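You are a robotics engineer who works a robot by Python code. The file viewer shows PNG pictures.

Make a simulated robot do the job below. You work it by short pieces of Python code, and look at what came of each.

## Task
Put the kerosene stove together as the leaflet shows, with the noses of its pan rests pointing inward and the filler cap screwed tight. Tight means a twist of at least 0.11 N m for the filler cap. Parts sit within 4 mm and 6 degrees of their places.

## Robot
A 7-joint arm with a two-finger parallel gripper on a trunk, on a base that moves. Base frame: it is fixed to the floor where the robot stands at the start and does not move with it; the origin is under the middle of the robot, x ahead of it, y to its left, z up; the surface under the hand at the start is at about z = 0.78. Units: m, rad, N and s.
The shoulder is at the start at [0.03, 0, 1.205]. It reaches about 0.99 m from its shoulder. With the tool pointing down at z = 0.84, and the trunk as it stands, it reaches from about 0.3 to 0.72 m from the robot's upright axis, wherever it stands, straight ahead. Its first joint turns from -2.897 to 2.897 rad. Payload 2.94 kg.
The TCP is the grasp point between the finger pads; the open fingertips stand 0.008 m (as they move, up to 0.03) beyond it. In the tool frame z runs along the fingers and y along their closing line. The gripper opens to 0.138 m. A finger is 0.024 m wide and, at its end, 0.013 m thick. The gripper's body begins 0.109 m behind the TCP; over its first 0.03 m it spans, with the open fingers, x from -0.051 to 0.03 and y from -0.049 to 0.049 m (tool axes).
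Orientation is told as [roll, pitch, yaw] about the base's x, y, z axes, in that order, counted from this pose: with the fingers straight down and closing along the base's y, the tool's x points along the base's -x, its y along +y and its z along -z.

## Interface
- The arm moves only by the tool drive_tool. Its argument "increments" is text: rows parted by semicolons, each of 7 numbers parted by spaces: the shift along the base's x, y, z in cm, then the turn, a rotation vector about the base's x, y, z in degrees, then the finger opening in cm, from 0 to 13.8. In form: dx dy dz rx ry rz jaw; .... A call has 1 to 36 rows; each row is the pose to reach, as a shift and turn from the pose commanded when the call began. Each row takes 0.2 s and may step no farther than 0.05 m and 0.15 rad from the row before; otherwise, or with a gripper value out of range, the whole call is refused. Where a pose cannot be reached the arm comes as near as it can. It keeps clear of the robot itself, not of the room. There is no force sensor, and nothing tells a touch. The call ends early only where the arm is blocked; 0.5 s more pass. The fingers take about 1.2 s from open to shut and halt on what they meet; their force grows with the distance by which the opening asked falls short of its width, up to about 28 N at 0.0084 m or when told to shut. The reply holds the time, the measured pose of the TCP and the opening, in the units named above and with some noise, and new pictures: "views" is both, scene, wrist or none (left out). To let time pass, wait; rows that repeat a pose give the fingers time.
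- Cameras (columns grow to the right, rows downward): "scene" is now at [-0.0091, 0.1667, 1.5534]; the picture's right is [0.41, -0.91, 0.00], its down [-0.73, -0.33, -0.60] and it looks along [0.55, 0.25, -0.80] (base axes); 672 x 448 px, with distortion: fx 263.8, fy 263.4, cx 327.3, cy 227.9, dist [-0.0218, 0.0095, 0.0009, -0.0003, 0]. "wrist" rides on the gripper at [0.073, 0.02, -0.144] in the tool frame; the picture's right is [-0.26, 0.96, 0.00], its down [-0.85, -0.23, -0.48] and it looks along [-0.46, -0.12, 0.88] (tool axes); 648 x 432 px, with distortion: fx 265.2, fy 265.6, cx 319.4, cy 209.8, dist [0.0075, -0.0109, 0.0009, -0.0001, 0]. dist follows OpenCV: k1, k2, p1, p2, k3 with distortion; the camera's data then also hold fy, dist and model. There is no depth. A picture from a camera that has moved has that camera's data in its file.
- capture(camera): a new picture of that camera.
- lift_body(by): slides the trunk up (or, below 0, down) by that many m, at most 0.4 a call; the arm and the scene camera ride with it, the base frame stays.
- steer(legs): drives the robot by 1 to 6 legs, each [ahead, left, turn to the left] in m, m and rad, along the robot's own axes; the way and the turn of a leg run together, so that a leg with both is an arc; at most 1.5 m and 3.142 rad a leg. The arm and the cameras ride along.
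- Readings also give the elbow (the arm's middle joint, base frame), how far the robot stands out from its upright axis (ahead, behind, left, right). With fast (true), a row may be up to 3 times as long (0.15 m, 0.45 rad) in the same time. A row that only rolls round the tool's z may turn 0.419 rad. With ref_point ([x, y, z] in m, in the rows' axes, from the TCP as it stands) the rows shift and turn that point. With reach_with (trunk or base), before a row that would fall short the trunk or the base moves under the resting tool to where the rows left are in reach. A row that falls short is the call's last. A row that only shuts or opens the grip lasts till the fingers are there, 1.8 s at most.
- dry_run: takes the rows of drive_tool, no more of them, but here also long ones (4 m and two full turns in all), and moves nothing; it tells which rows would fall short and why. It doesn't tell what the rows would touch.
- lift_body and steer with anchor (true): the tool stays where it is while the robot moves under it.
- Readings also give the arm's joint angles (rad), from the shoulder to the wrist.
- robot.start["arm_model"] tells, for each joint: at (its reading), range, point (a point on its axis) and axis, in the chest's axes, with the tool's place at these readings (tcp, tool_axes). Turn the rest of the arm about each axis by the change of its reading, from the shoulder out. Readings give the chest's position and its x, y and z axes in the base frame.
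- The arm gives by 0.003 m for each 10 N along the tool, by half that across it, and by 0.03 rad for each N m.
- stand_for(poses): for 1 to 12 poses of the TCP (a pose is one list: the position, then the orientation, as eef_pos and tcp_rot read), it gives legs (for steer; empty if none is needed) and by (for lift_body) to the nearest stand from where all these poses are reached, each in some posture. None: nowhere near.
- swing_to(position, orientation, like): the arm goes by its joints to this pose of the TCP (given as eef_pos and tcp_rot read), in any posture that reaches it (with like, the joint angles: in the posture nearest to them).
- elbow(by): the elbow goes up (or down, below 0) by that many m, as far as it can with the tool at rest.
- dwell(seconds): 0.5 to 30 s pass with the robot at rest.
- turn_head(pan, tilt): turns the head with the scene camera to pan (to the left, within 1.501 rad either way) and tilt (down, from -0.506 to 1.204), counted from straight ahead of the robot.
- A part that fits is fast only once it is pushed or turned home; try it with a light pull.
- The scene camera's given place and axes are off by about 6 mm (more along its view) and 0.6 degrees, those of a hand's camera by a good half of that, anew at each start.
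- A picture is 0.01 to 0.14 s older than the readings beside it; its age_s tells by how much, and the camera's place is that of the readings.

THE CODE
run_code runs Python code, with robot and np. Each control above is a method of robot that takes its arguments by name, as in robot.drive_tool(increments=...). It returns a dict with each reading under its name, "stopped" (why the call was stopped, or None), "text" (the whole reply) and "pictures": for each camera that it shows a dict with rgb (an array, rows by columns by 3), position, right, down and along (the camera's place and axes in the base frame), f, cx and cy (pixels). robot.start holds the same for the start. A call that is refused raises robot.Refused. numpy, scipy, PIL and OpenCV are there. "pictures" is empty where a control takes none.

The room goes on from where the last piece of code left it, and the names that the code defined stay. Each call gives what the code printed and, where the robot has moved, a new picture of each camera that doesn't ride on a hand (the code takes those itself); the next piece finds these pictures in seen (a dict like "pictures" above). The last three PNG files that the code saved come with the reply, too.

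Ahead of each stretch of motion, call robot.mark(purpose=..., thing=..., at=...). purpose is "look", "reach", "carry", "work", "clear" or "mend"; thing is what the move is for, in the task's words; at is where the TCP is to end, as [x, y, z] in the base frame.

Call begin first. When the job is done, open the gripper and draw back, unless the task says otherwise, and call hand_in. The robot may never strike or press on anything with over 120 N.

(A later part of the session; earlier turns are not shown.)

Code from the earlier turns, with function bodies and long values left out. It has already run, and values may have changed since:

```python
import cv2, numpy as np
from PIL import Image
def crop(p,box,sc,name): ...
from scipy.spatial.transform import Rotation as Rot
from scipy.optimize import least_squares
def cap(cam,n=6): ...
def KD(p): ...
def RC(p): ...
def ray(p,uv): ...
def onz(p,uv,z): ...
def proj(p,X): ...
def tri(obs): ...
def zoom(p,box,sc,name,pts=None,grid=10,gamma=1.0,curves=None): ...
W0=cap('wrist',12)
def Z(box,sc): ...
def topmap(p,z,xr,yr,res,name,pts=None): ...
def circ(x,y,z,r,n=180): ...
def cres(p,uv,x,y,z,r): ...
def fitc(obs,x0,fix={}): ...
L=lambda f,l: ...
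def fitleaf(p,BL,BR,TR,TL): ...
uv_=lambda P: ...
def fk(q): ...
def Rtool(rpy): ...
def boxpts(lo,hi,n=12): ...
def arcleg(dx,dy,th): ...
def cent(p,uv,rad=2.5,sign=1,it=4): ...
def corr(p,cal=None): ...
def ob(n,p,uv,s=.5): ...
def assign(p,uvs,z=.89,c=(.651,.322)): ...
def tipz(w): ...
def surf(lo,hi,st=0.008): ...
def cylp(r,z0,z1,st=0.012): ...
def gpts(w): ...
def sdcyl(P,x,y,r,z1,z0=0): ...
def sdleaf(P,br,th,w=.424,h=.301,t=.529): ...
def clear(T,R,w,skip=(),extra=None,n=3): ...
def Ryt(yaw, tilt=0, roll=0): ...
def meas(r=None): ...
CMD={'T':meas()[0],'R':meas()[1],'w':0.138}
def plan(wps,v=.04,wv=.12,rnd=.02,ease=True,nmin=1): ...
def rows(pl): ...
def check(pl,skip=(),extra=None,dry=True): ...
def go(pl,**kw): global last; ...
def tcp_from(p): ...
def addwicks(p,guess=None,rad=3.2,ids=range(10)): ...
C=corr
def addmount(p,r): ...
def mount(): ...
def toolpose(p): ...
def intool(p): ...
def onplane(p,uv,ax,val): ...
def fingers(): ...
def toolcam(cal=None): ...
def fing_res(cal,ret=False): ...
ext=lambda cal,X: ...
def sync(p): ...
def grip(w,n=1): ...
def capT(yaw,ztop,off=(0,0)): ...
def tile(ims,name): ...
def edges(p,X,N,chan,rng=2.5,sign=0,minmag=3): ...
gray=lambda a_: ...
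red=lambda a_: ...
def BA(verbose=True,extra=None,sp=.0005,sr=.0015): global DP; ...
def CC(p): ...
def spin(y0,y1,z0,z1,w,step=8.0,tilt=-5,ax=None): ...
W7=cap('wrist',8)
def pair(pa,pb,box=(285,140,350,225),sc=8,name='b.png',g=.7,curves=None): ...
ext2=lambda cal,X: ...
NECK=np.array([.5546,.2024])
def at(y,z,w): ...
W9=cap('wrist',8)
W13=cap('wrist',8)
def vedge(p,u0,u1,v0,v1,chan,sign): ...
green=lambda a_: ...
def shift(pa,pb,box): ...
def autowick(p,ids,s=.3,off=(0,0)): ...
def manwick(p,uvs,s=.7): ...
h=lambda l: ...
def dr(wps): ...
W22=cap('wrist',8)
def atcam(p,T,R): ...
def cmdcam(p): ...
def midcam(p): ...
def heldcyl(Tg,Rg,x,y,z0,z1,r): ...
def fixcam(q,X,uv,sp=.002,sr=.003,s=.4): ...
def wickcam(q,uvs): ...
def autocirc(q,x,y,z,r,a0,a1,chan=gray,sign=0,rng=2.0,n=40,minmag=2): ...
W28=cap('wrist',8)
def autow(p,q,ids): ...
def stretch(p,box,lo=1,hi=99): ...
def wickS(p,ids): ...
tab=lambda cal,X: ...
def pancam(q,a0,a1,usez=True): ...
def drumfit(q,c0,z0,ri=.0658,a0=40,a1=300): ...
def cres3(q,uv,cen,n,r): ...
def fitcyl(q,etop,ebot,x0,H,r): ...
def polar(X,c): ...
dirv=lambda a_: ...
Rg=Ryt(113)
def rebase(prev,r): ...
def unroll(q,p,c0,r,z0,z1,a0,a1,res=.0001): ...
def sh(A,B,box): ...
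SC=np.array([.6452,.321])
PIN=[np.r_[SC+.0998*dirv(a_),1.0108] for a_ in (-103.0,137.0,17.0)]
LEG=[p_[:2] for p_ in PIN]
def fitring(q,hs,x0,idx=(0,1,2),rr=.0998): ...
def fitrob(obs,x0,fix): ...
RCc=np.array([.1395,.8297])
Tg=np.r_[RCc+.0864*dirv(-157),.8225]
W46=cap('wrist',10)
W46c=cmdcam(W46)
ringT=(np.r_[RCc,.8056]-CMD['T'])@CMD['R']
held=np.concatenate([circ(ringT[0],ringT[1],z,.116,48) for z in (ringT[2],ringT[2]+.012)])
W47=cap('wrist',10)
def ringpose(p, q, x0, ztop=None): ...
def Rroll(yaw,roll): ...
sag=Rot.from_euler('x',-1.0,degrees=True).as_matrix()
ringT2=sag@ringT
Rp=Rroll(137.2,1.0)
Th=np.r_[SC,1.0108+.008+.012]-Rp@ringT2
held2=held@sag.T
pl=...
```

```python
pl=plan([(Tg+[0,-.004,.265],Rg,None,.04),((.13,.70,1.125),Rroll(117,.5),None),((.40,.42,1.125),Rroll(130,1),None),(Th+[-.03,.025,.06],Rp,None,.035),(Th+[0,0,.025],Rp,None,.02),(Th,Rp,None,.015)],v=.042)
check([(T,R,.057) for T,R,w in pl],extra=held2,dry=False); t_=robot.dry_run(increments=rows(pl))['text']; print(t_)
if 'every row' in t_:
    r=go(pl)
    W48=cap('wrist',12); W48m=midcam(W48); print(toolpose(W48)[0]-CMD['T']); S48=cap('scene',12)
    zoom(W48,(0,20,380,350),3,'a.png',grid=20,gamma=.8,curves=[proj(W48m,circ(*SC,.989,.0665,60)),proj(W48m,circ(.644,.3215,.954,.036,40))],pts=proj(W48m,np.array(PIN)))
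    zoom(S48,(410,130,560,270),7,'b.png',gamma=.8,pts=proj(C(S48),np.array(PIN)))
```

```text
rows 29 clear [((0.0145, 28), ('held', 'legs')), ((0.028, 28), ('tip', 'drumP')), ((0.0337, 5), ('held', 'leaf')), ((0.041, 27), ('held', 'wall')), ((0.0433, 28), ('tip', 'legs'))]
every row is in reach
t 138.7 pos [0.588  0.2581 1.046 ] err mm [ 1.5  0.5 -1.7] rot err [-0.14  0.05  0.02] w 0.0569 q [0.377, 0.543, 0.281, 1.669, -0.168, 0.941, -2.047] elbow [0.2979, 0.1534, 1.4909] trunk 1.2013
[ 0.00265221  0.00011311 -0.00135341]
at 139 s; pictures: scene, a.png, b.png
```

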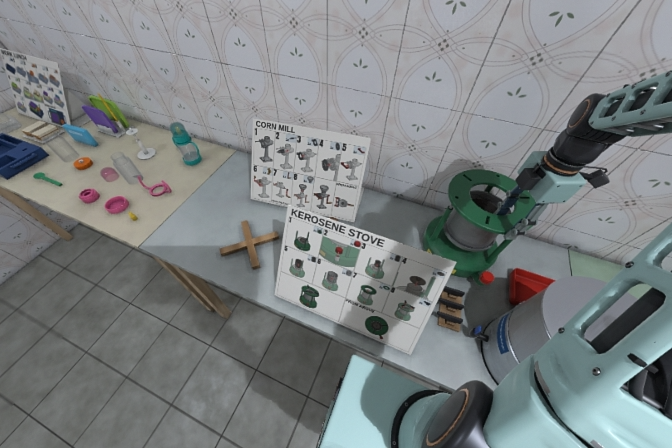

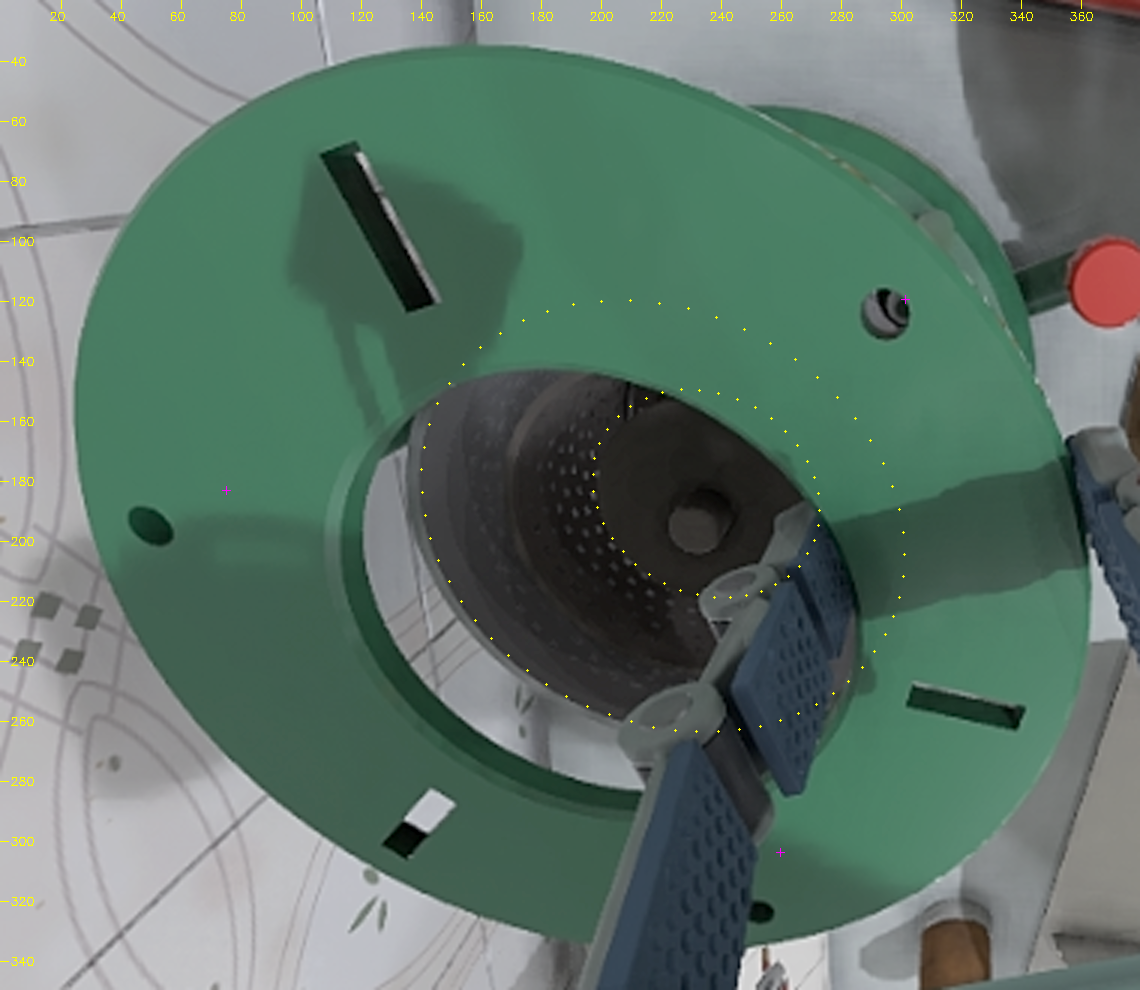

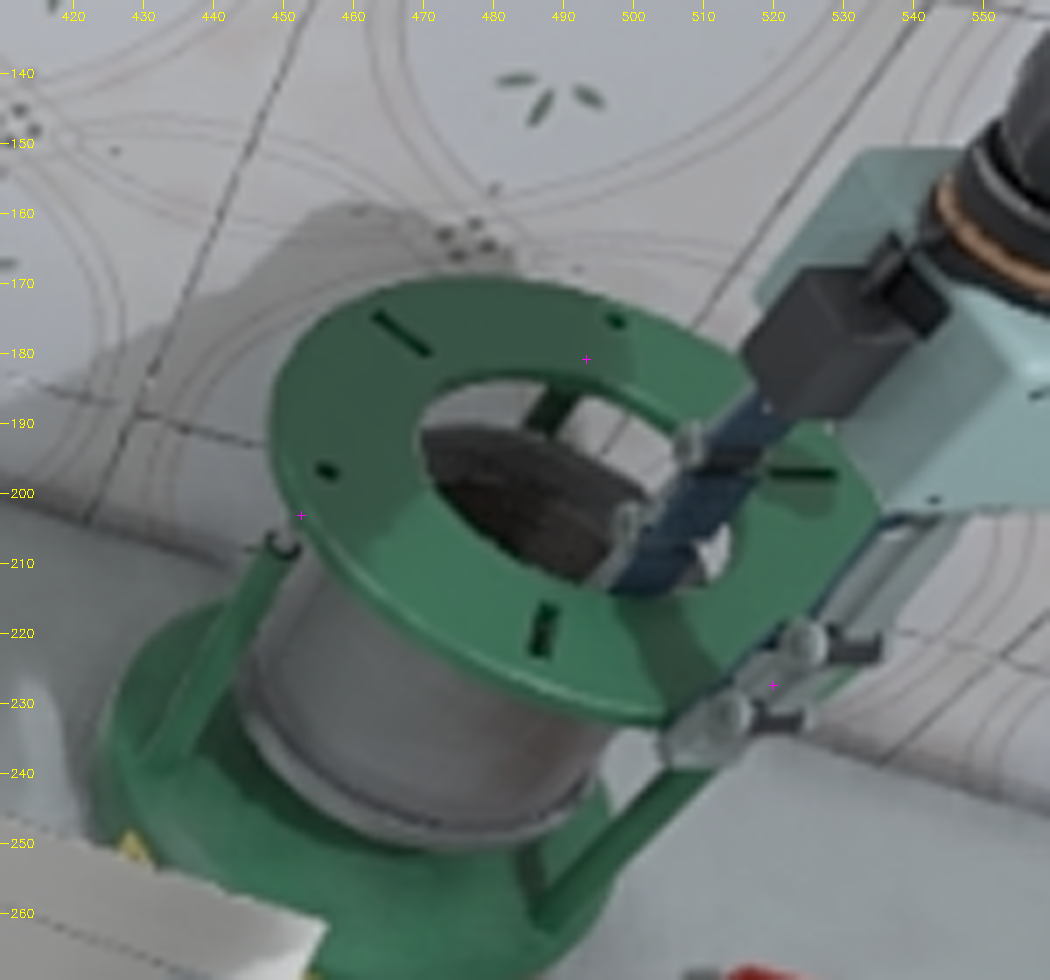

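```python
def multi(p,centers,half=15,sc=12,name='a.png',gamma=.7,pts=None):
    ims=[]
    for u,v in centers:
        u=int(u);v=int(v); zoom(p,(u-half,v-half,u+half,v+half),sc,'/tmp/t.bmp',grid=5,gamma=gamma,pts=pts); ims.append(np.array(Image.open('/tmp/t.bmp')))
    n=4; rowsl=[np.concatenate(ims[i:i+n]+[np.zeros_like(ims[0])]*(n-len(ims[i:i+n])),1) for i in range(0,len(ims),n)]
    Image.fromarray(np.concatenate(rowsl,0)).save(name)
multi(W48,[(295,123),(50,195),(252,323),(232,194),(369,113),(113,72),(140,119),(140,294),(310,252),(334,258)],pts=np.r_[proj(W48m,np.array(PIN)),proj(W48m,np.array([[.6445,.3213,.9706],[*NECK,.8615]]))])
```

```text
at 139 s; pictures: a.png
```

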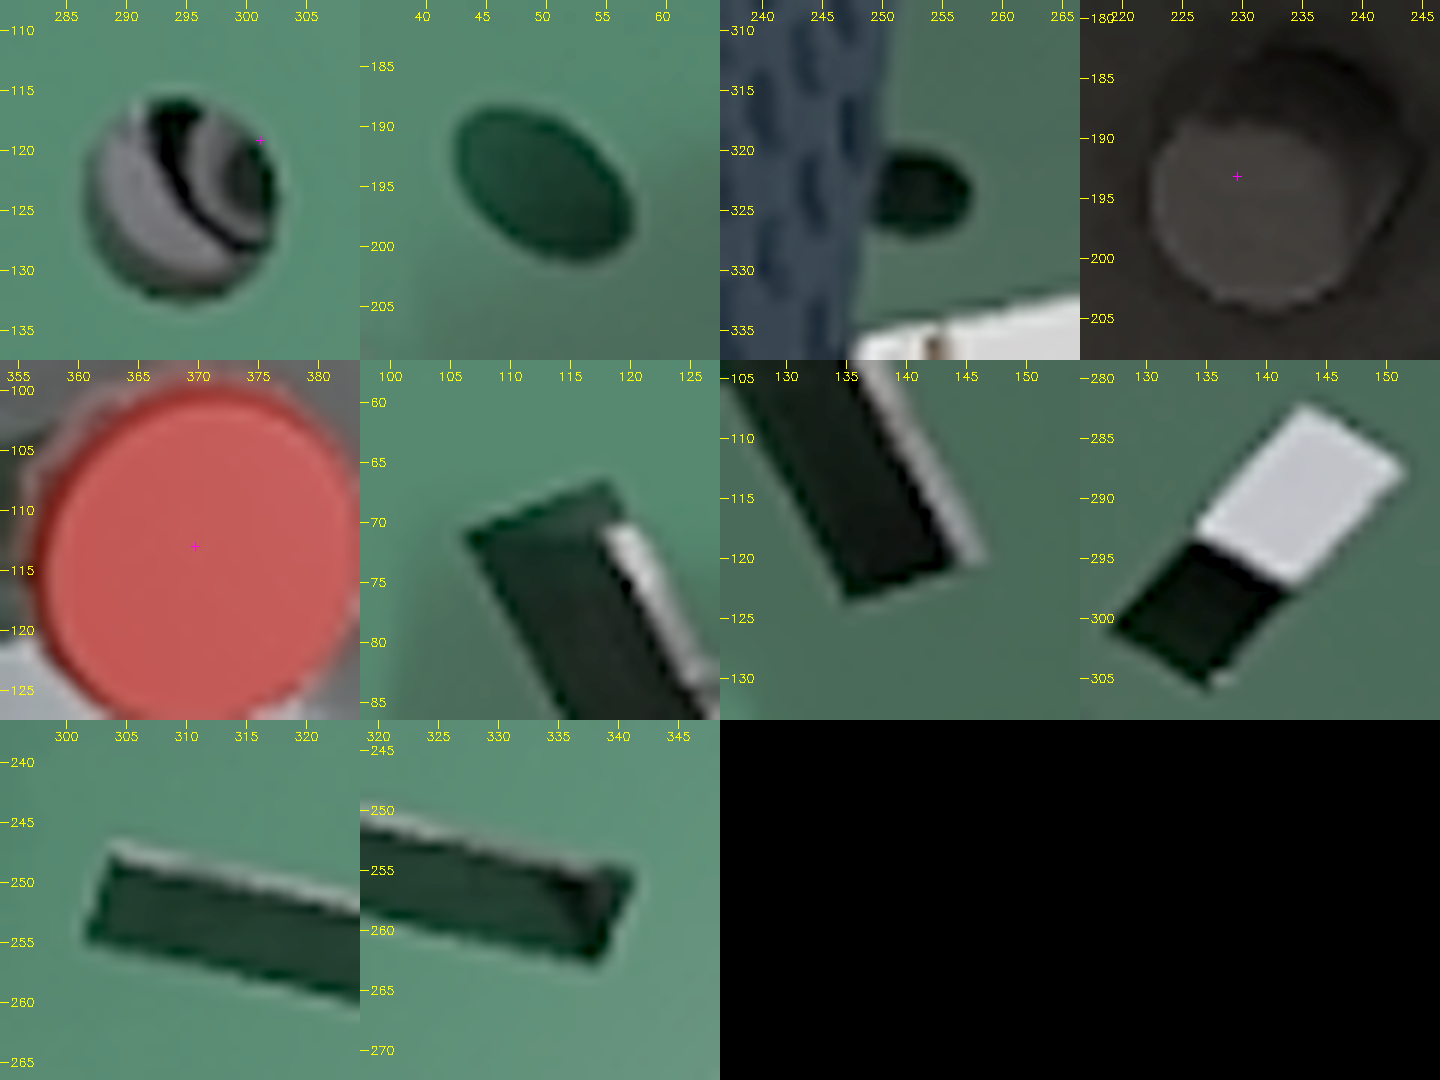

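```python
HOLE=[(294.7,124.3),(49.8,194.9),(252.6,323.6)]  # A(-103), C(17), B(137)
SL={-43:[(135.0,123.9),(146.9,120.4),(106.1,71.2),(118.4,66.5)],77:[(143.1,282.1),(152,287.7),(126.8,301.2),(135.5,306.5)],197:[(304,246.4),(301.4,255),(341.6,255.2),(338.7,263.2)]}
def ringmodel(v):
    Rr=Rot.from_rotvec([v[3],v[4],0]).as_matrix()@Rot.from_euler('z',v[5]).as_matrix(); f=lambda x:v[:3]+Rr@x
    H=np.array([f(np.r_[.0998*dirv(a_),0]) for a_ in (-103,17,137)])
    S={a_:np.array([f(np.r_[r_*dirv(a_)+s*v[8]/2*dirv(a_+90),0]) for r_ in (v[6],v[7]) for s in (-1,1)]) for a_ in SL}; return H,S
def fitringfull(q):
    def res(v):
        H,S=ringmodel(v); out=[((proj(q,H)-np.array(HOLE))/.3).ravel()]
        for a_ in SL:
            pr=proj(q,S[a_]); o=np.array(SL[a_])
            for k in (0,2):
                d1=pr[k:k+2]-o[k:k+2]; d2=pr[k:k+2]-o[k:k+2][::-1]; out.append((d1 if (d1**2).sum()<(d2**2).sum() else d2).ravel()/.4)
        return np.concatenate(out)
    r_=least_squares(res,[*SC,1.03,0,0,0,.074,.103,.007],x_scale=1e-3); print('ring',r_.x.round(4),'rms',np.sqrt(np.mean(r_.fun**2)).round(2)); return r_.x
q48=fixcam(W48m,[PIN[0],[.6445,.3213,.9706],[*NECK,.8615]],[(301.0,121.8),(230.6,196.6),(369.7,114.3)],s=.5)
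e_=autocirc(q48,*SC,.989,.0665,20,110,rng=4,sign=1,n=30); print('drum',fitc([(q48,e_)],(*SC,.989,.0665),{'r':.0665,'z':.989}))
v=fitringfull(q48); H,S=ringmodel(v); print(((H-np.array([PIN[0],PIN[2],PIN[1]]))*1000).round(1))
qs48=C(S48); zs=Z((410,130),7); print('scene holes',(proj(qs48,H[1:])-np.array([zs(617,321),zs(328,471)])).round(1),'shoulder B',(proj(qs48,np.r_[LEG[1],.993])-np.array(zs(282,546))).round(1))
```

```text
fixcam [ 0.8 -1.2 -0.9] [-1.2  1.6 -4.2] res 0.83
drum (array([0.6479, 0.3198, 0.989 , 0.0665]), 1.44)
ring [0.6483 0.3209 1.0293 0.0186 0.0138 0.0012 0.0748 0.1036 0.0079] rms 0.45
[[ 3.2 -0.1 16.9]
 [ 3.1  0.  17.7]
 [ 3.  -0.2 20.7]]
scene holes [[-1.   0.5]
 [-0.3  0.6]] shoulder B [ 0.3 -0.1]
at 139 s; pictures: none, as the robot has not moved
```

```python
z3=Z((0,20),3); H48,SL48=HOLE,SL
HOLE=[z3(887.5,315),z3(137,527),(252.2,322)]; SL={-43:L(z3,[(401,312),(435,299),(308,151),(348,137)]),77:L(z3,[(428,789),(453,806),(378,841),(404,857)]),197:L(z3,[(913,681),(906,707),(1025,706),(1017,728)])}
qq=atcam(W46,CMD['T'],Ryt(137.2)); v46=fitringfull(qq)
HOLE,SL=H48,SL48; v48=fitringfull(qq); print('sag in hand',(v48-v46)[:6].round(4))
print('scene hole B,C z',[onz(qs48,uv,1.03).round(4) for uv in (zs(617,321),zs(328,471))])
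print(Rot.from_matrix(CMD['R']@Ryt(137.2).T).as_rotvec())
```

```text
ring [ 0.6458  0.3214  1.0309 -0.0025  0.0027 -0.0019  0.0749  0.1033  0.0078] rms 0.79
ring [0.6457 0.322  1.0297 0.0088 0.0254 0.0055 0.0748 0.1036 0.0079] rms 0.45
sag in hand [-0.0001  0.0006 -0.0012  0.0112  0.0226  0.0074]
scene hole B,C z [array([0.7457, 0.349 , 1.03  ]), array([0.5795, 0.3897, 1.03  ])]
[ 1.28060020e-02 -1.18584878e-02 -1.92930019e-17]
at 139 s; pictures: none, as the robot has not moved
```

```python
rc=np.array([.6483,.3209,1.0293]); dR=Rot.from_rotvec([-.020,-.012,-.001]).as_matrix()
rcc=CMD['T']+(rc-(q48['position']-CMD['R']@(toolcam()['position']))); print(rcc)
Tc=rcc+dR@(CMD['T']-rcc)+[-.0031,.0001,0]; Rc=dR@CMD['R']
pl=plan([(Tc+[0,0,-.003],Rc,None,.004),(Tc+[0,0,-.0175],None,None,.006)])
r=go(pl)
W49=cap('wrist',12); W49m=midcam(W49); print(toolpose(W49)[0]-CMD['T'],r['chest axes'])
multi(W49,[(295,123),(50,195),(252,323),(226,200),(372,116),(113,72),(140,294),(334,258)],pts=np.r_[proj(W49m,np.array(PIN)),proj(W49m,np.array([[.6445,.3213,.9706],[*NECK,.8615]]))])
```

```text
[0.64638042 0.32166542 1.03091908]
t 140.2 pos [0.5832 0.2574 1.0288] err mm [ 0.1 -0.7 -2. ] rot err [ 0.34  0.11 -0.15] w 0.0569 q [0.361, 0.553, 0.269, 1.705, -0.19, 0.887, -2.021] elbow [0.2982, 0.1581, 1.4899] trunk 1.2013
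[ 0.00471848  0.00042558 -0.00208147] [[0.926, 0.3776, -0.0004], [-0.3776, 0.926, 0.0], [0.0004, 0.0002, 1.0]]
at 140 s; pictures: scene, a.png
```

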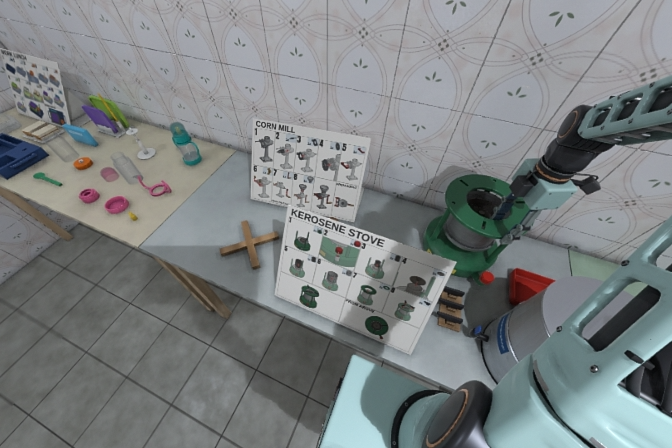

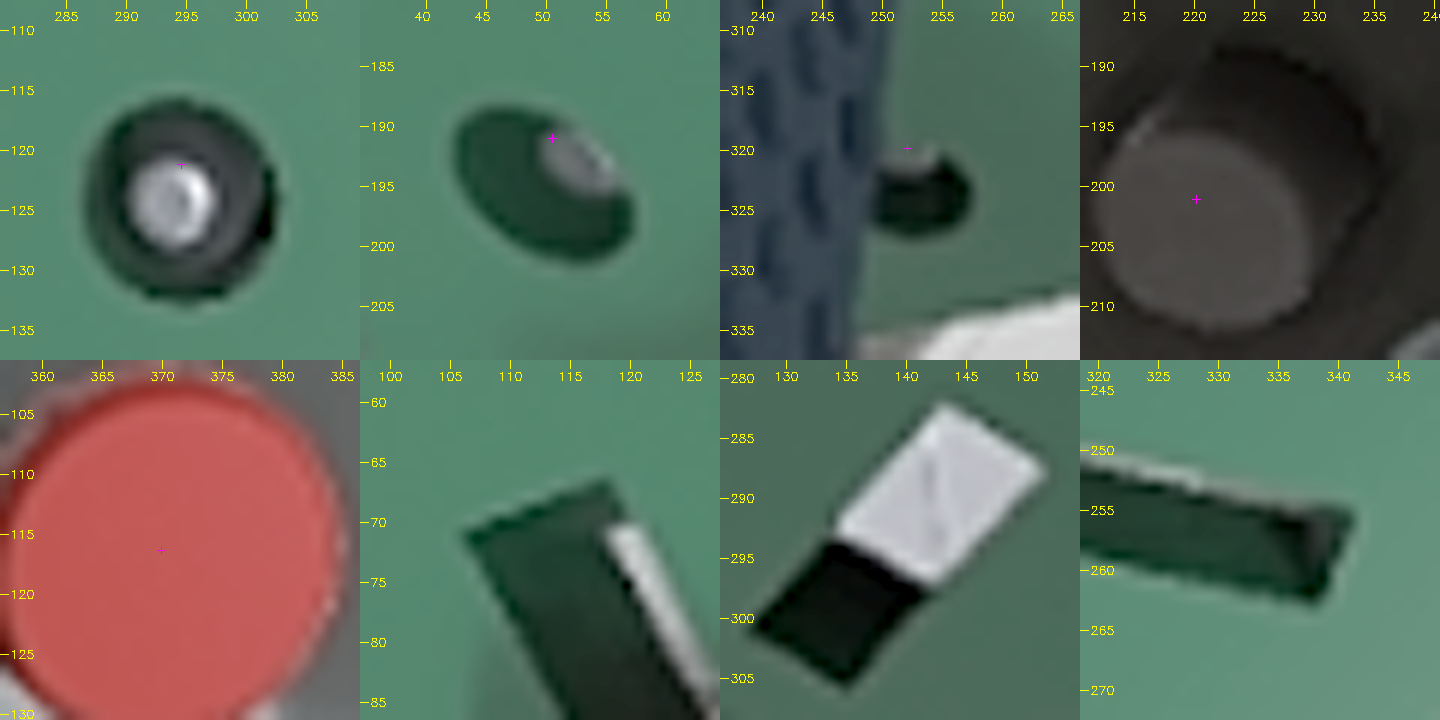

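```python
T=CMD['T']+np.array([0,0,-.011])
robot.mark(purpose='carry',thing='top ring',at=T.tolist())
pl=plan([(T,None,None,.005)]); print(len(pl)); r=go(pl); print(r['chest axes'])
W50=cap('wrist'); q=midcam(W50)
zoom(W50,(0,0,648,432),2,'a.png',grid=50)
print(HOLE,SL)
```

```text
4
t 141.2 pos [0.5836 0.2578 1.0192] err mm [ 0.5 -0.3 -0.6] rot err [ 0.34  0.11 -0.15] w 0.0569 q [0.358, 0.569, 0.264, 1.716, -0.197, 0.86, -2.014] elbow [0.3022, 0.1569, 1.4893] trunk 1.2013
[[0.926, 0.3776, -0.0003], [-0.3776, 0.926, 0.0], [0.0003, 0.0001, 1.0]]
[(294.7, 124.3), (49.8, 194.9), (252.6, 323.6)] {-43: [(135.0, 123.9), (146.9, 120.4), (106.1, 71.2), (118.4, 66.5)], 77: [(143.1, 282.1), (152, 287.7), (126.8, 301.2), (135.5, 306.5)], 197: [(304, 246.4), (301.4, 255), (341.6, 255.2), (338.7, 263.2)]}
at 141 s; pictures: scene, a.png
```

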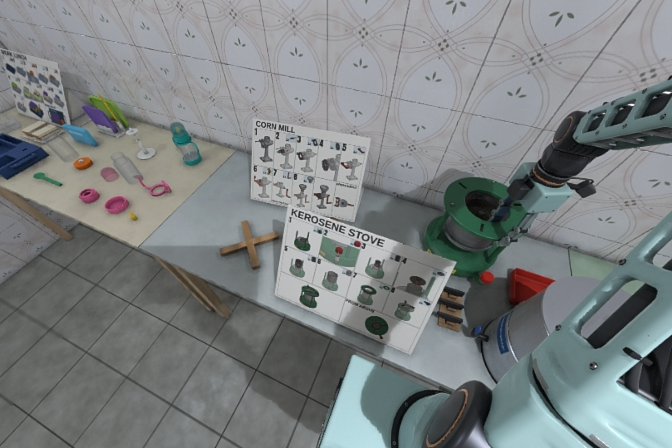

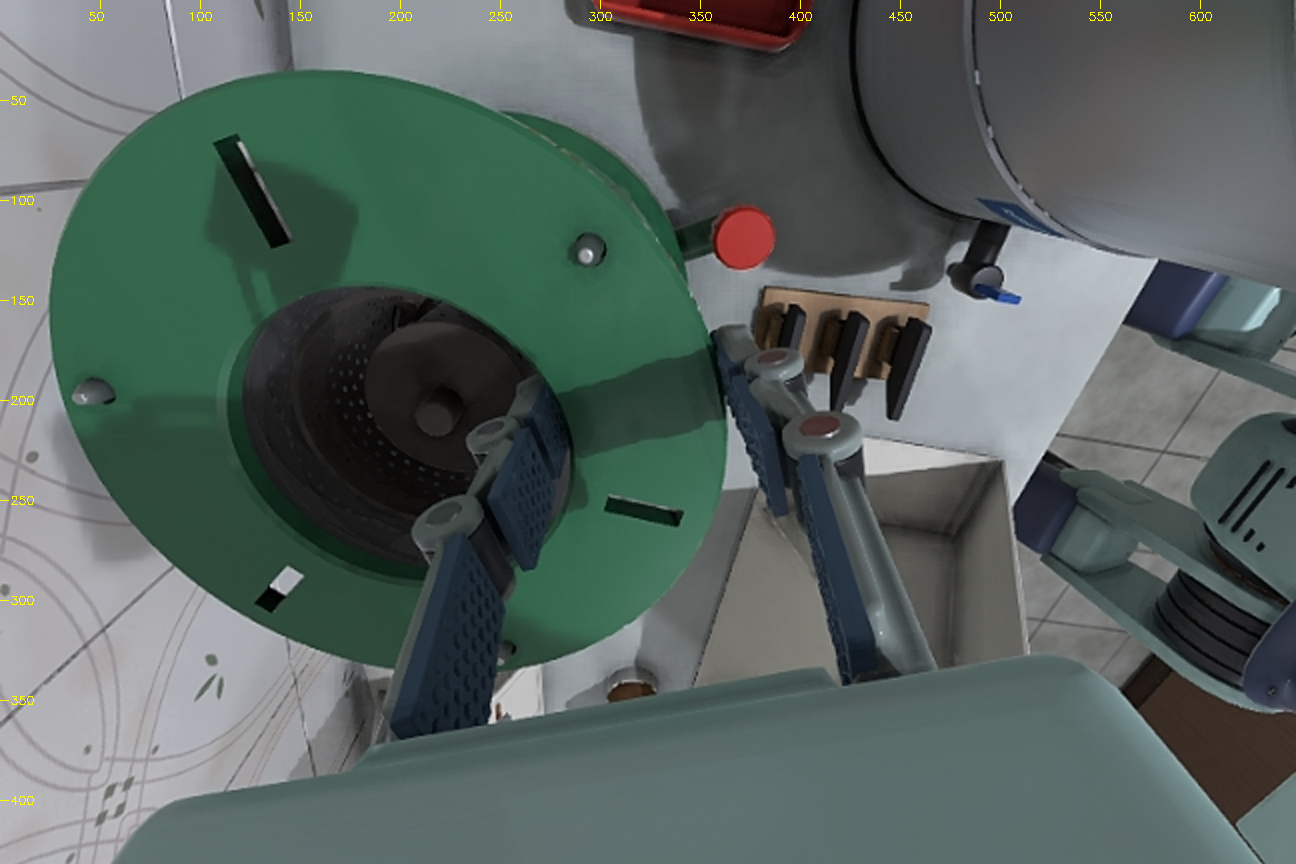

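```python
v=fitringfull(q)
zoom(W49,(20,170,80,220),10,'a.png'); zoom(W50,(20,170,80,220),10,'b.png',pts=proj(q,np.array(PIN)))
zoom(W50,(270,100,330,150),10,'c.png',pts=proj(q,np.array(PIN)))
print(PIN)
```

```text
ring [0.644  0.3225 1.0025 0.0058 0.0027 0.0035 0.0748 0.1036 0.0079] rms 0.45
[array([0.62274988, 0.22375787, 1.0108    ]), array([0.5722109 , 0.38906344, 1.0108    ]), array([0.74063921, 0.3501787 , 1.0108    ])]
at 141 s; pictures: a.png, b.png, c.png
```

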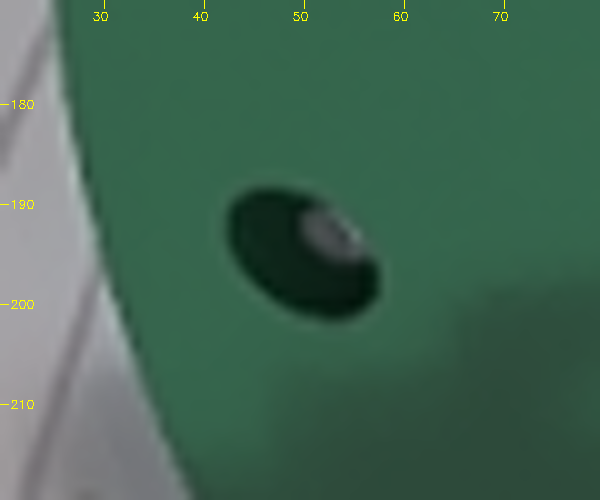

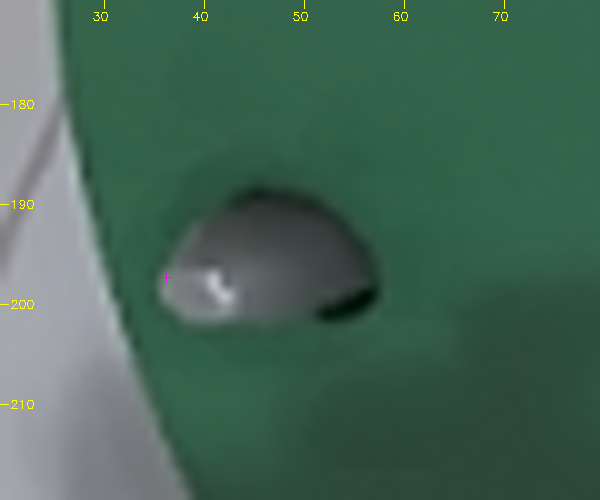

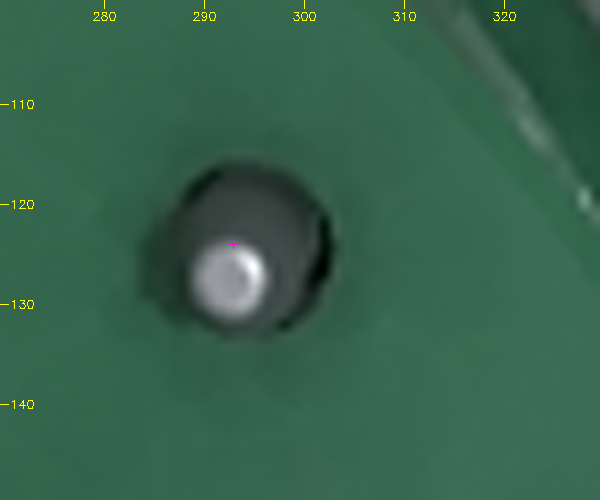

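```python
T=CMD['T']+np.array([0,0,-.002])
robot.mark(purpose='carry',thing='top ring',at=T.tolist())
r=go([(T,CMD['R'],CMD['w'])]); print(r['chest axes'])
W51=cap('wrist'); print(shift(W50,W51,(95,55,160,135)),shift(W50,W51,(120,270,160,315)),shift(W50,W51,(30,180,65,210)))
robot.mark(purpose='clear',thing='top ring',at=T.tolist())
r=go([(T,CMD['R'],.072)])
W52=cap('wrist'); print(shift(W51,W52,(95,55,160,135)),shift(W51,W52,(120,270,160,315)),shift(W51,W52,(30,180,65,210)))
zoom(W52,(0,0,648,432),2,'a.png',grid=50)
```

```text
t 141.7 pos [0.5835 0.2579 1.0188] err mm [ 0.4 -0.2  1. ] rot err [ 0.15 -0.26  0.08] w 0.0569 q [0.356, 0.569, 0.262, 1.717, -0.201, 0.855, -2.011] elbow [0.3018, 0.1607, 1.4884] trunk 1.2032
[[0.926, 0.3776, 0.0002], [-0.3776, 0.926, -0.0002], [-0.0003, 0.0002, 1.0]]
(array([0.05, 0.11]), 0.996) (array([ 0.03, -0.03]), 0.999) (array([ 0.07, -0.09]), 0.982)
t 142.4 pos [0.5844 0.2584 1.0158] err mm [ 1.3  0.3 -2. ] rot err [-0.19  0.13  0.01] w 0.0719 q [0.349, 0.578, 0.258, 1.71, -0.206, 0.864, -2.005] elbow [0.3058, 0.1622, 1.4859] trunk 1.2031
(array([-2.44,  1.01]), 0.983) (array([-1.74,  2.72]), 0.992) (array([-3.44,  2.51]), 0.936)
at 142 s; pictures: scene, a.png
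```

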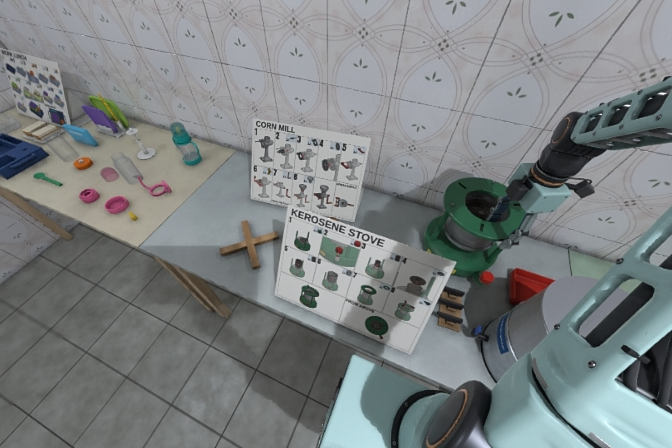

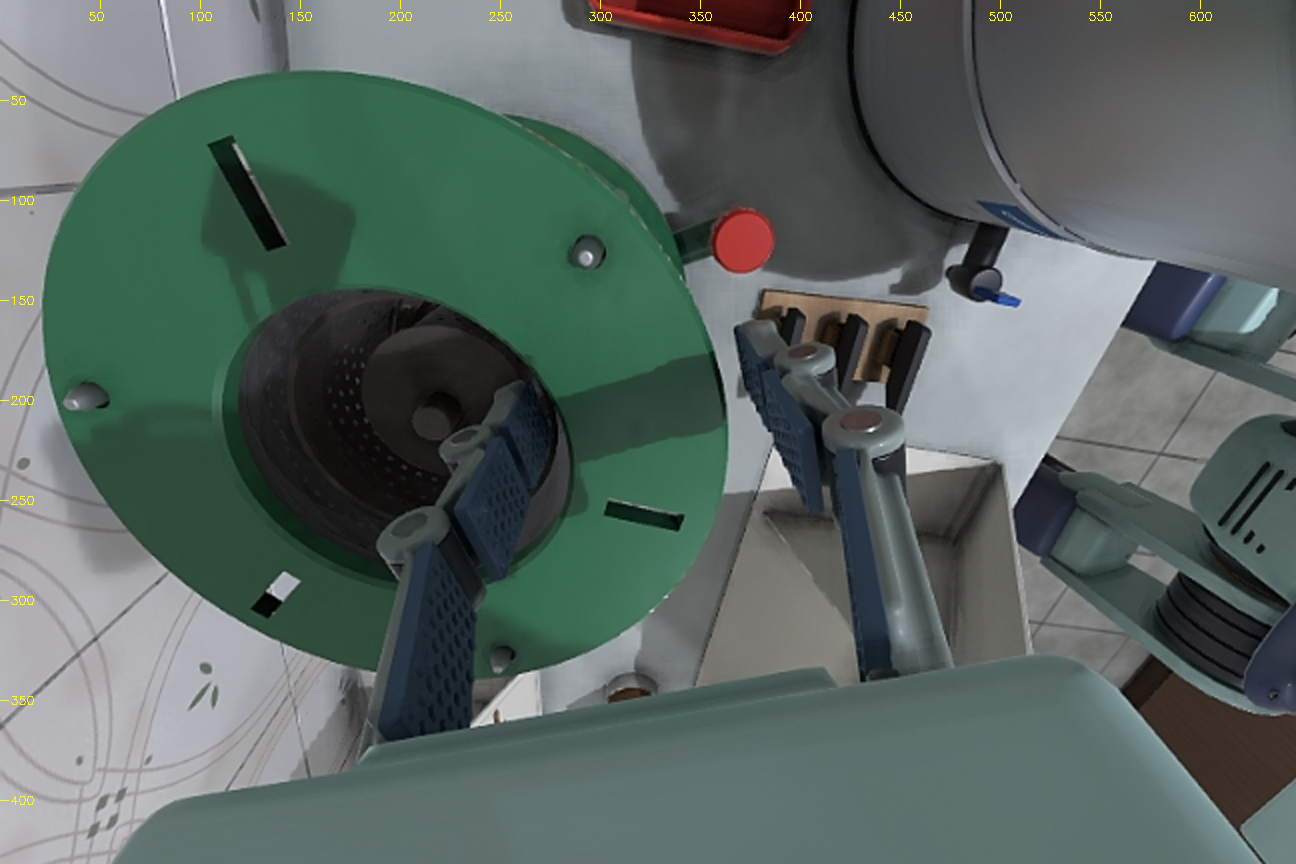

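```python
names=[n for n in globals() if (n[0] in 'WS' and n[1:2].isdigit()) and isinstance(globals()[n],dict) and 'rgb' in globals()[n]]
print(names)
ctr=np.array([.44,.225,.81])
for n in names:
    p=globals()[n]
    try:
        qq=C(p)
    except Exception as e:
        qq=p
    d=ctr-qq['position']
    if d@qq['along']<=0.05: continue
    uv=proj(qq,ctr[None])[0]
    if 0<uv[0]<648 and 0<uv[1]<432: print(n,uv.round(0),'dist',np.linalg.norm(d).round(3),'cam',np.array(qq['position']).round(3))
```

```text
['S0', 'W0', 'S1', 'W1', 'W2', 'S2', 'W3', 'W4', 'W5', 'S5', 'W5b', 'W6', 'W7', 'S7', 'W8', 'W9', 'S9', 'W10', 'S10', 'W11', 'W12', 'S12', 'W13', 'S13', 'W14', 'W15', 'S15', 'W16', 'S16', 'W17', 'W18', 'S18', 'W19', 'S19', 'W20', 'S20', 'W21', 'S21', 'W22', 'S22', 'W22m', 'W23', 'W23m', 'W24', 'W24m', 'W25', 'W25m', 'W26', 'W26m', 'W27', 'W27m', 'W28', 'W28m', 'W29', 'W29m', 'W30', 'W30m', 'W31', 'W31m', 'W32', 'W32m', 'W32b', 'S32', 'W33', 'W33m', 'W33c', 'W34', 'W34m', 'W34c', 'W35', 'W35m', 'W36', 'W36m', 'W37', 'W38', 'W38m', 'W38c', 'S38', 'W39', 'W39m', 'W39c', 'W40', 'W40c', 'W41', 'W41m', 'W42', 'W42m', 'W43', 'W43m', 'S43', 'W44', 'S44', 'W45', 'W45m', 'W45c', 'W46', 'W46m', 'W46c', 'W47', 'W48', 'W48m', 'S48', 'W49', 'W49m', 'W50', 'W51', 'W52']
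S0 [365. 257.] dist 0.867 cam [-0.008  0.165  1.55 ]
W0 [316. 154.] dist 0.441 cam [0.323 0.261 1.234]
S1 [409. 288.] dist 0.847 cam [0.033 0.161 1.55 ]
W1 [216. 151.] dist 0.471 cam [0.302 0.375 1.235]
W2 [239.  15.] dist 0.415 cam [0.536 0.284 1.209]
S2 [409. 288.] dist 0.847 cam [0.033 0.161 1.55 ]
W3 [495. 324.] dist 0.339 cam [0.72  0.28  0.994]
W5 [395.  20.] dist 0.252 cam [0.472 0.168 1.054]
S5 [409. 288.] dist 0.847 cam [0.033 0.161 1.55 ]
W5b [395.  20.] dist 0.252 cam [0.472 0.168 1.054]
W6 [407.  18.] dist 0.224 cam [0.473 0.168 1.024]
W7 [252. 248.] dist 0.289 cam [0.634 0.245 1.023]
S7 [409. 288.] dist 0.848 cam [0.032 0.161 1.55 ]
W8 [410.  19.] dist 0.221 cam [0.473 0.166 1.02 ]
W9 [174. 129.] dist 0.242 cam [0.54  0.293 1.02 ]
S9 [409. 288.] dist 0.847 cam [0.032 0.161 1.549]
W10 [253. 251.] dist 0.285 cam [0.633 0.245 1.019]
S10 [409. 288.] dist 0.847 cam [0.032 0.161 1.549]
W11 [409.  18.] dist 0.219 cam [0.472 0.168 1.019]
W12 [187.  59.] dist 0.224 cam [0.506 0.277 1.018]
S12 [409. 288.] dist 0.847 cam [0.033 0.161 1.55 ]
W13 [191. 196.] dist 0.262 cam [0.589 0.284 1.018]
S13 [409. 288.] dist 0.847 cam [0.032 0.161 1.55 ]
W14 [411.  17.] dist 0.219 cam [0.473 0.167 1.018]
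W15 [193.  56.] dist 0.221 cam [0.5   0.275 1.017]
S15 [409. 288.] dist 0.847 cam [0.033 0.161 1.55 ]
W16 [191. 197.] dist 0.262 cam [0.588 0.286 1.017]
S16 [409. 288.] dist 0.847 cam [0.032 0.161 1.55 ]
W17 [410.  18.] dist 0.217 cam [0.472 0.168 1.017]
W18 [182.  67.] dist 0.225 cam [0.51  0.279 1.016]
S18 [409. 288.] dist 0.846 cam [0.033 0.161 1.549]
W19 [171. 107.] dist 0.234 cam [0.531 0.288 1.017]
S19 [409. 288.] dist 0.846 cam [0.033 0.161 1.549]
W20 [175. 159.] dist 0.248 cam [0.562 0.291 1.016]
S20 [409. 288.] dist 0.847 cam [0.032 0.16  1.55 ]
W21 [186. 187.] dist 0.258 cam [0.581 0.289 1.016]
S21 [409. 288.] dist 0.847 cam [0.033 0.161 1.55 ]
W22 [269. 288.] dist 0.318 cam [0.265 0.153 1.065]
S22 [409. 288.] dist 0.847 cam [0.033 0.161 1.55 ]
W22m [268. 293.] dist 0.318 cam [0.262 0.152 1.063]
W23 [252. 339.] dist 0.27 cam [0.261 0.151 0.998]
W23m [251. 345.] dist 0.272 cam [0.257 0.149 0.997]
W28 [301. 172.] dist 0.294 cam [0.398 0.435 1.011]
W28m [275. 117.] dist 0.292 cam [0.396 0.433 1.009]
S32 [409. 288.] dist 0.847 cam [0.033 0.161 1.55 ]
S38 [409. 288.] dist 0.846 cam [0.033 0.161 1.549]
S43 [409. 288.] dist 0.846 cam [0.033 0.161 1.549]
S44 [453. 304.] dist 0.87 cam [-0.016  0.281  1.549]
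W48 [418. 165.] dist 0.425 cam [0.629 0.192 1.189]
W48m [417. 167.] dist 0.424 cam [0.63  0.191 1.188]
S48 [453. 304.] dist 0.868 cam [-0.016  0.282  1.547]
W49 [422. 171.] dist 0.408 cam [0.626 0.194 1.172]
W49m [419. 173.] dist 0.408 cam [0.625 0.193 1.172]
W50 [425. 172.] dist 0.399 cam [0.625 0.195 1.162]
W51 [424. 174.] dist 0.4 cam [0.625 0.193 1.164]
W52 [423. 174.] dist 0.398 cam [0.625 0.195 1.161]
at 142 s; pictures: none, as the robot has not moved
```

```python
zoom(W22,(220,235,330,335),10,'a.png',gamma=.55)
zoom(W13,(120,130,270,270),8,'b.png',gamma=.55)
zoom(W28,(240,70,370,220),8,'c.png',gamma=.55)
```

```text
at 142 s; pictures: a.png, b.png, c.png
```

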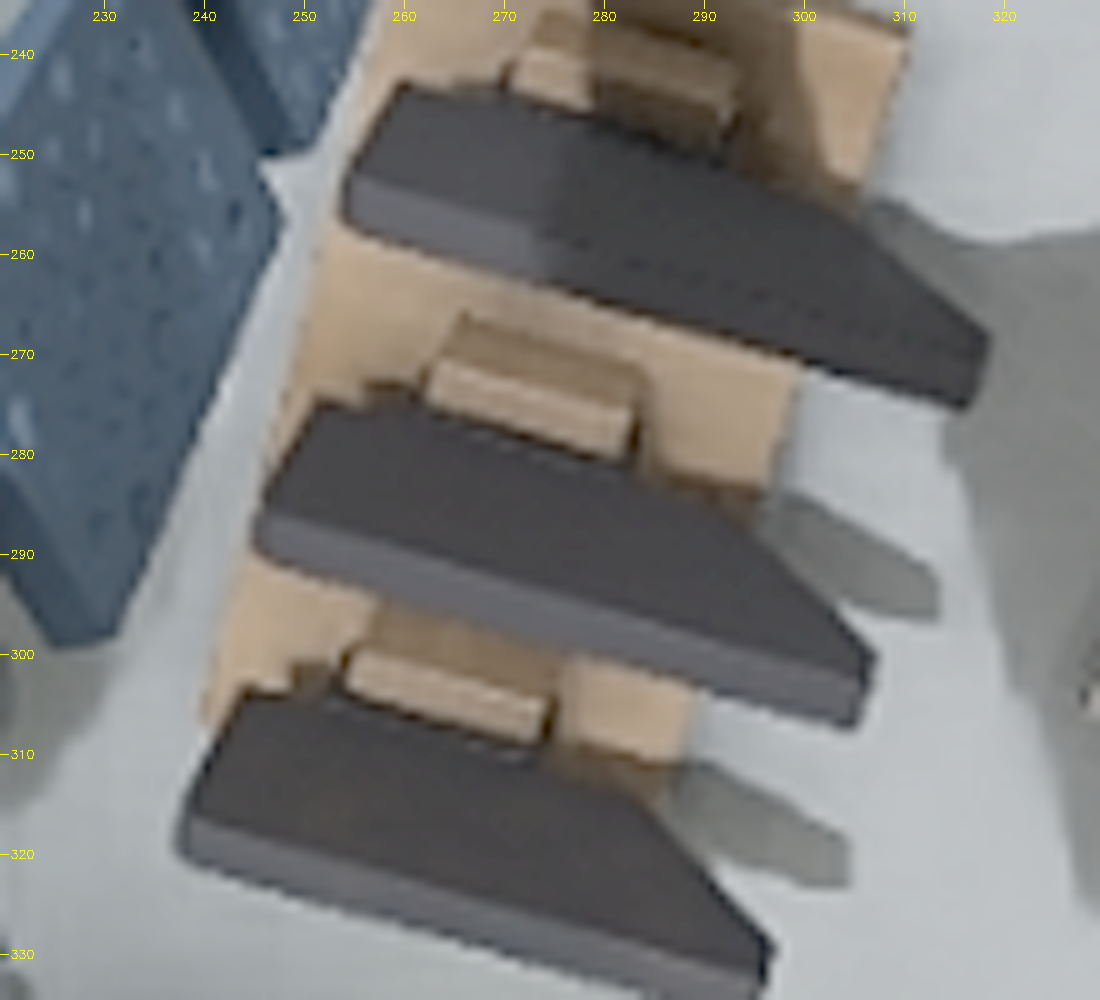

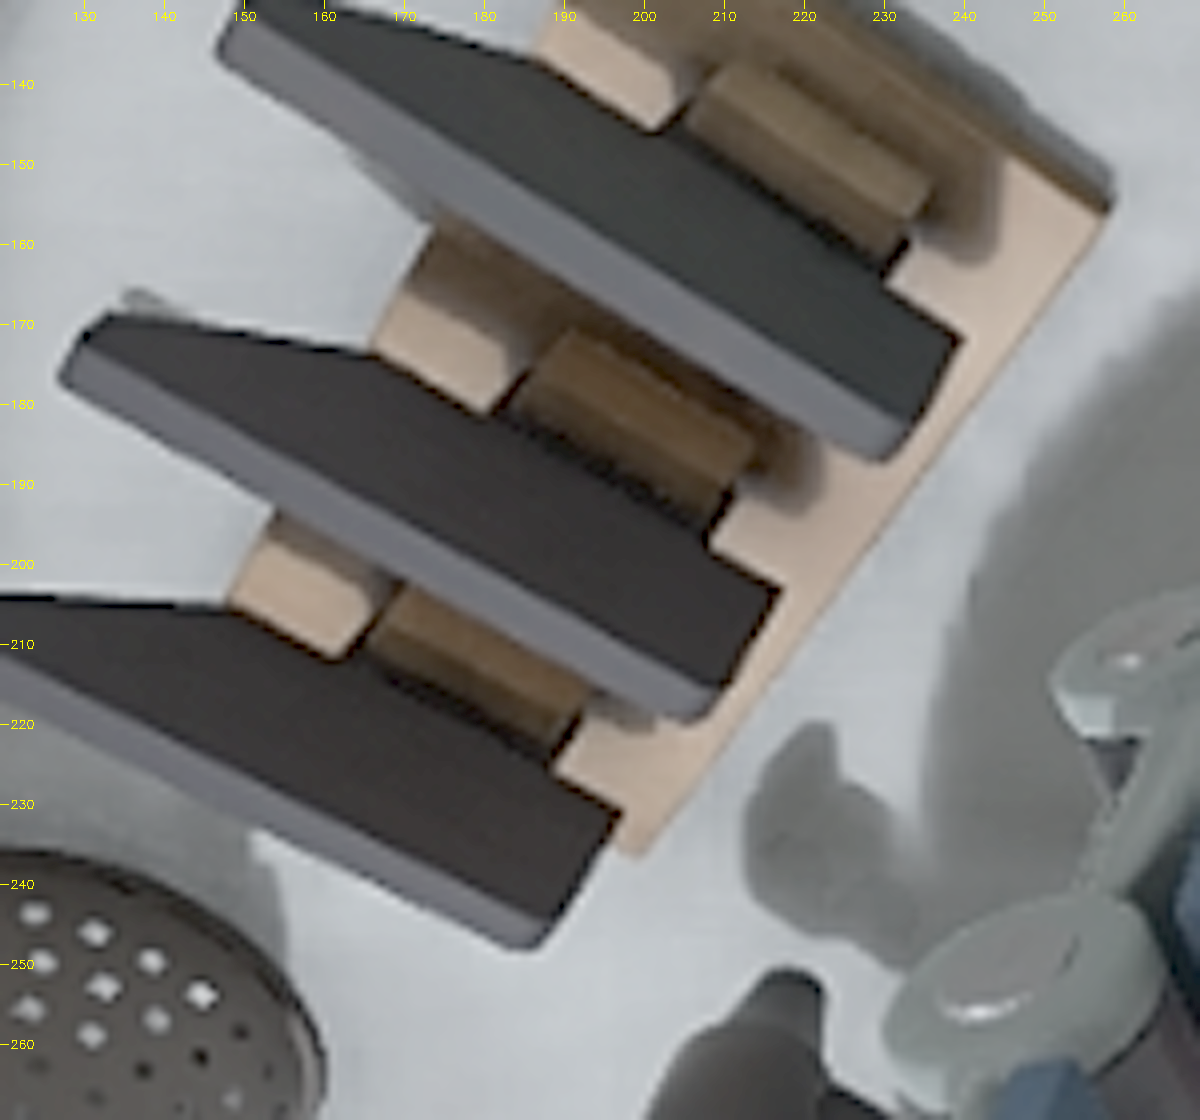

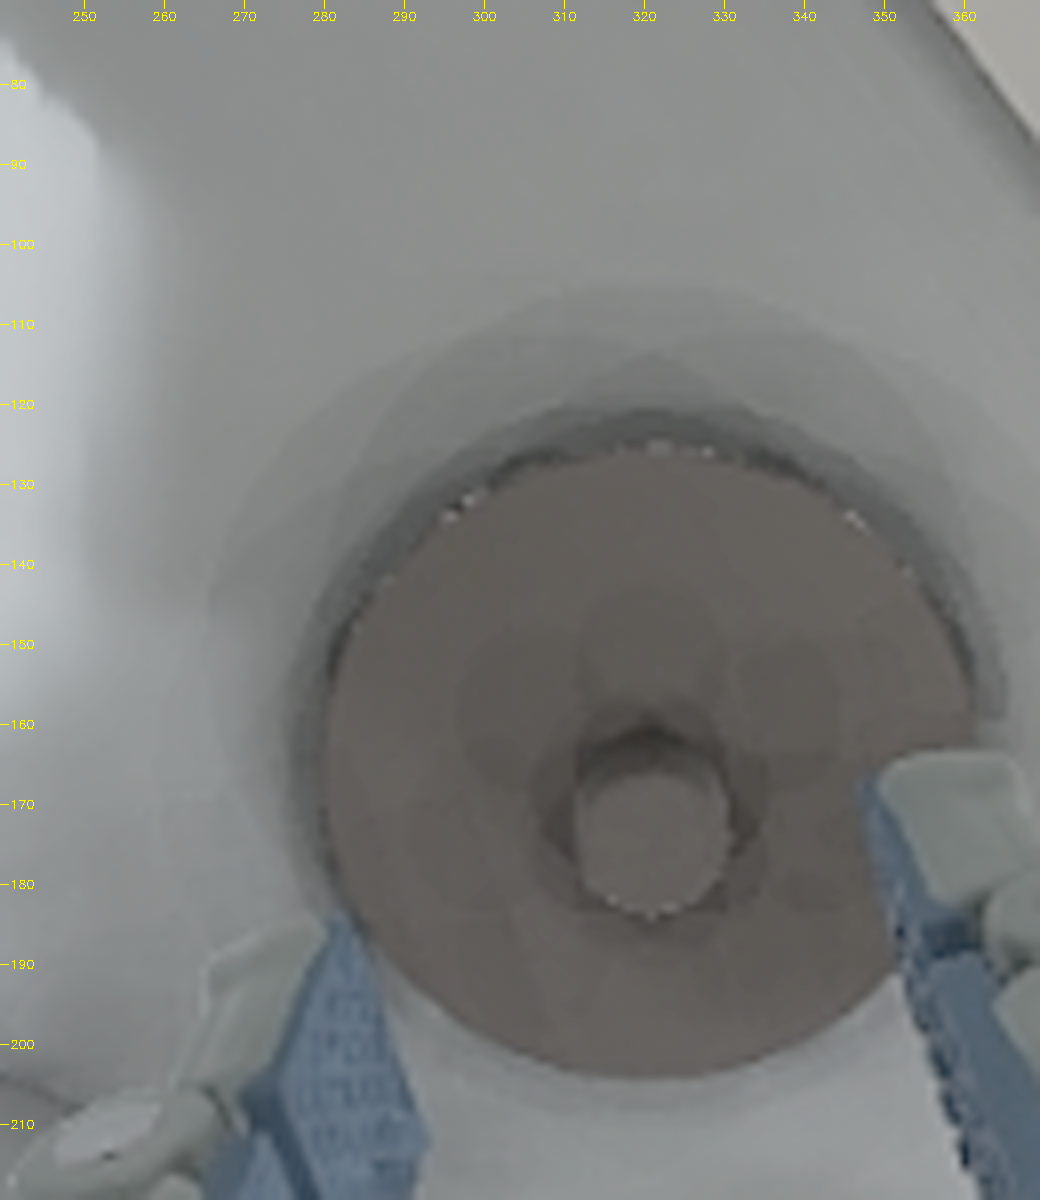

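```python
zoom(W9,(90,50,270,210),7,'a.png',gamma=.55)
zoom(W7,(190,185,320,305),9,'b.png',gamma=.55)
zoom(W0,(275,115,360,195),13,'c.png',gamma=.55)
```

```text
at 142 s; pictures: a.png, b.png, c.png
```

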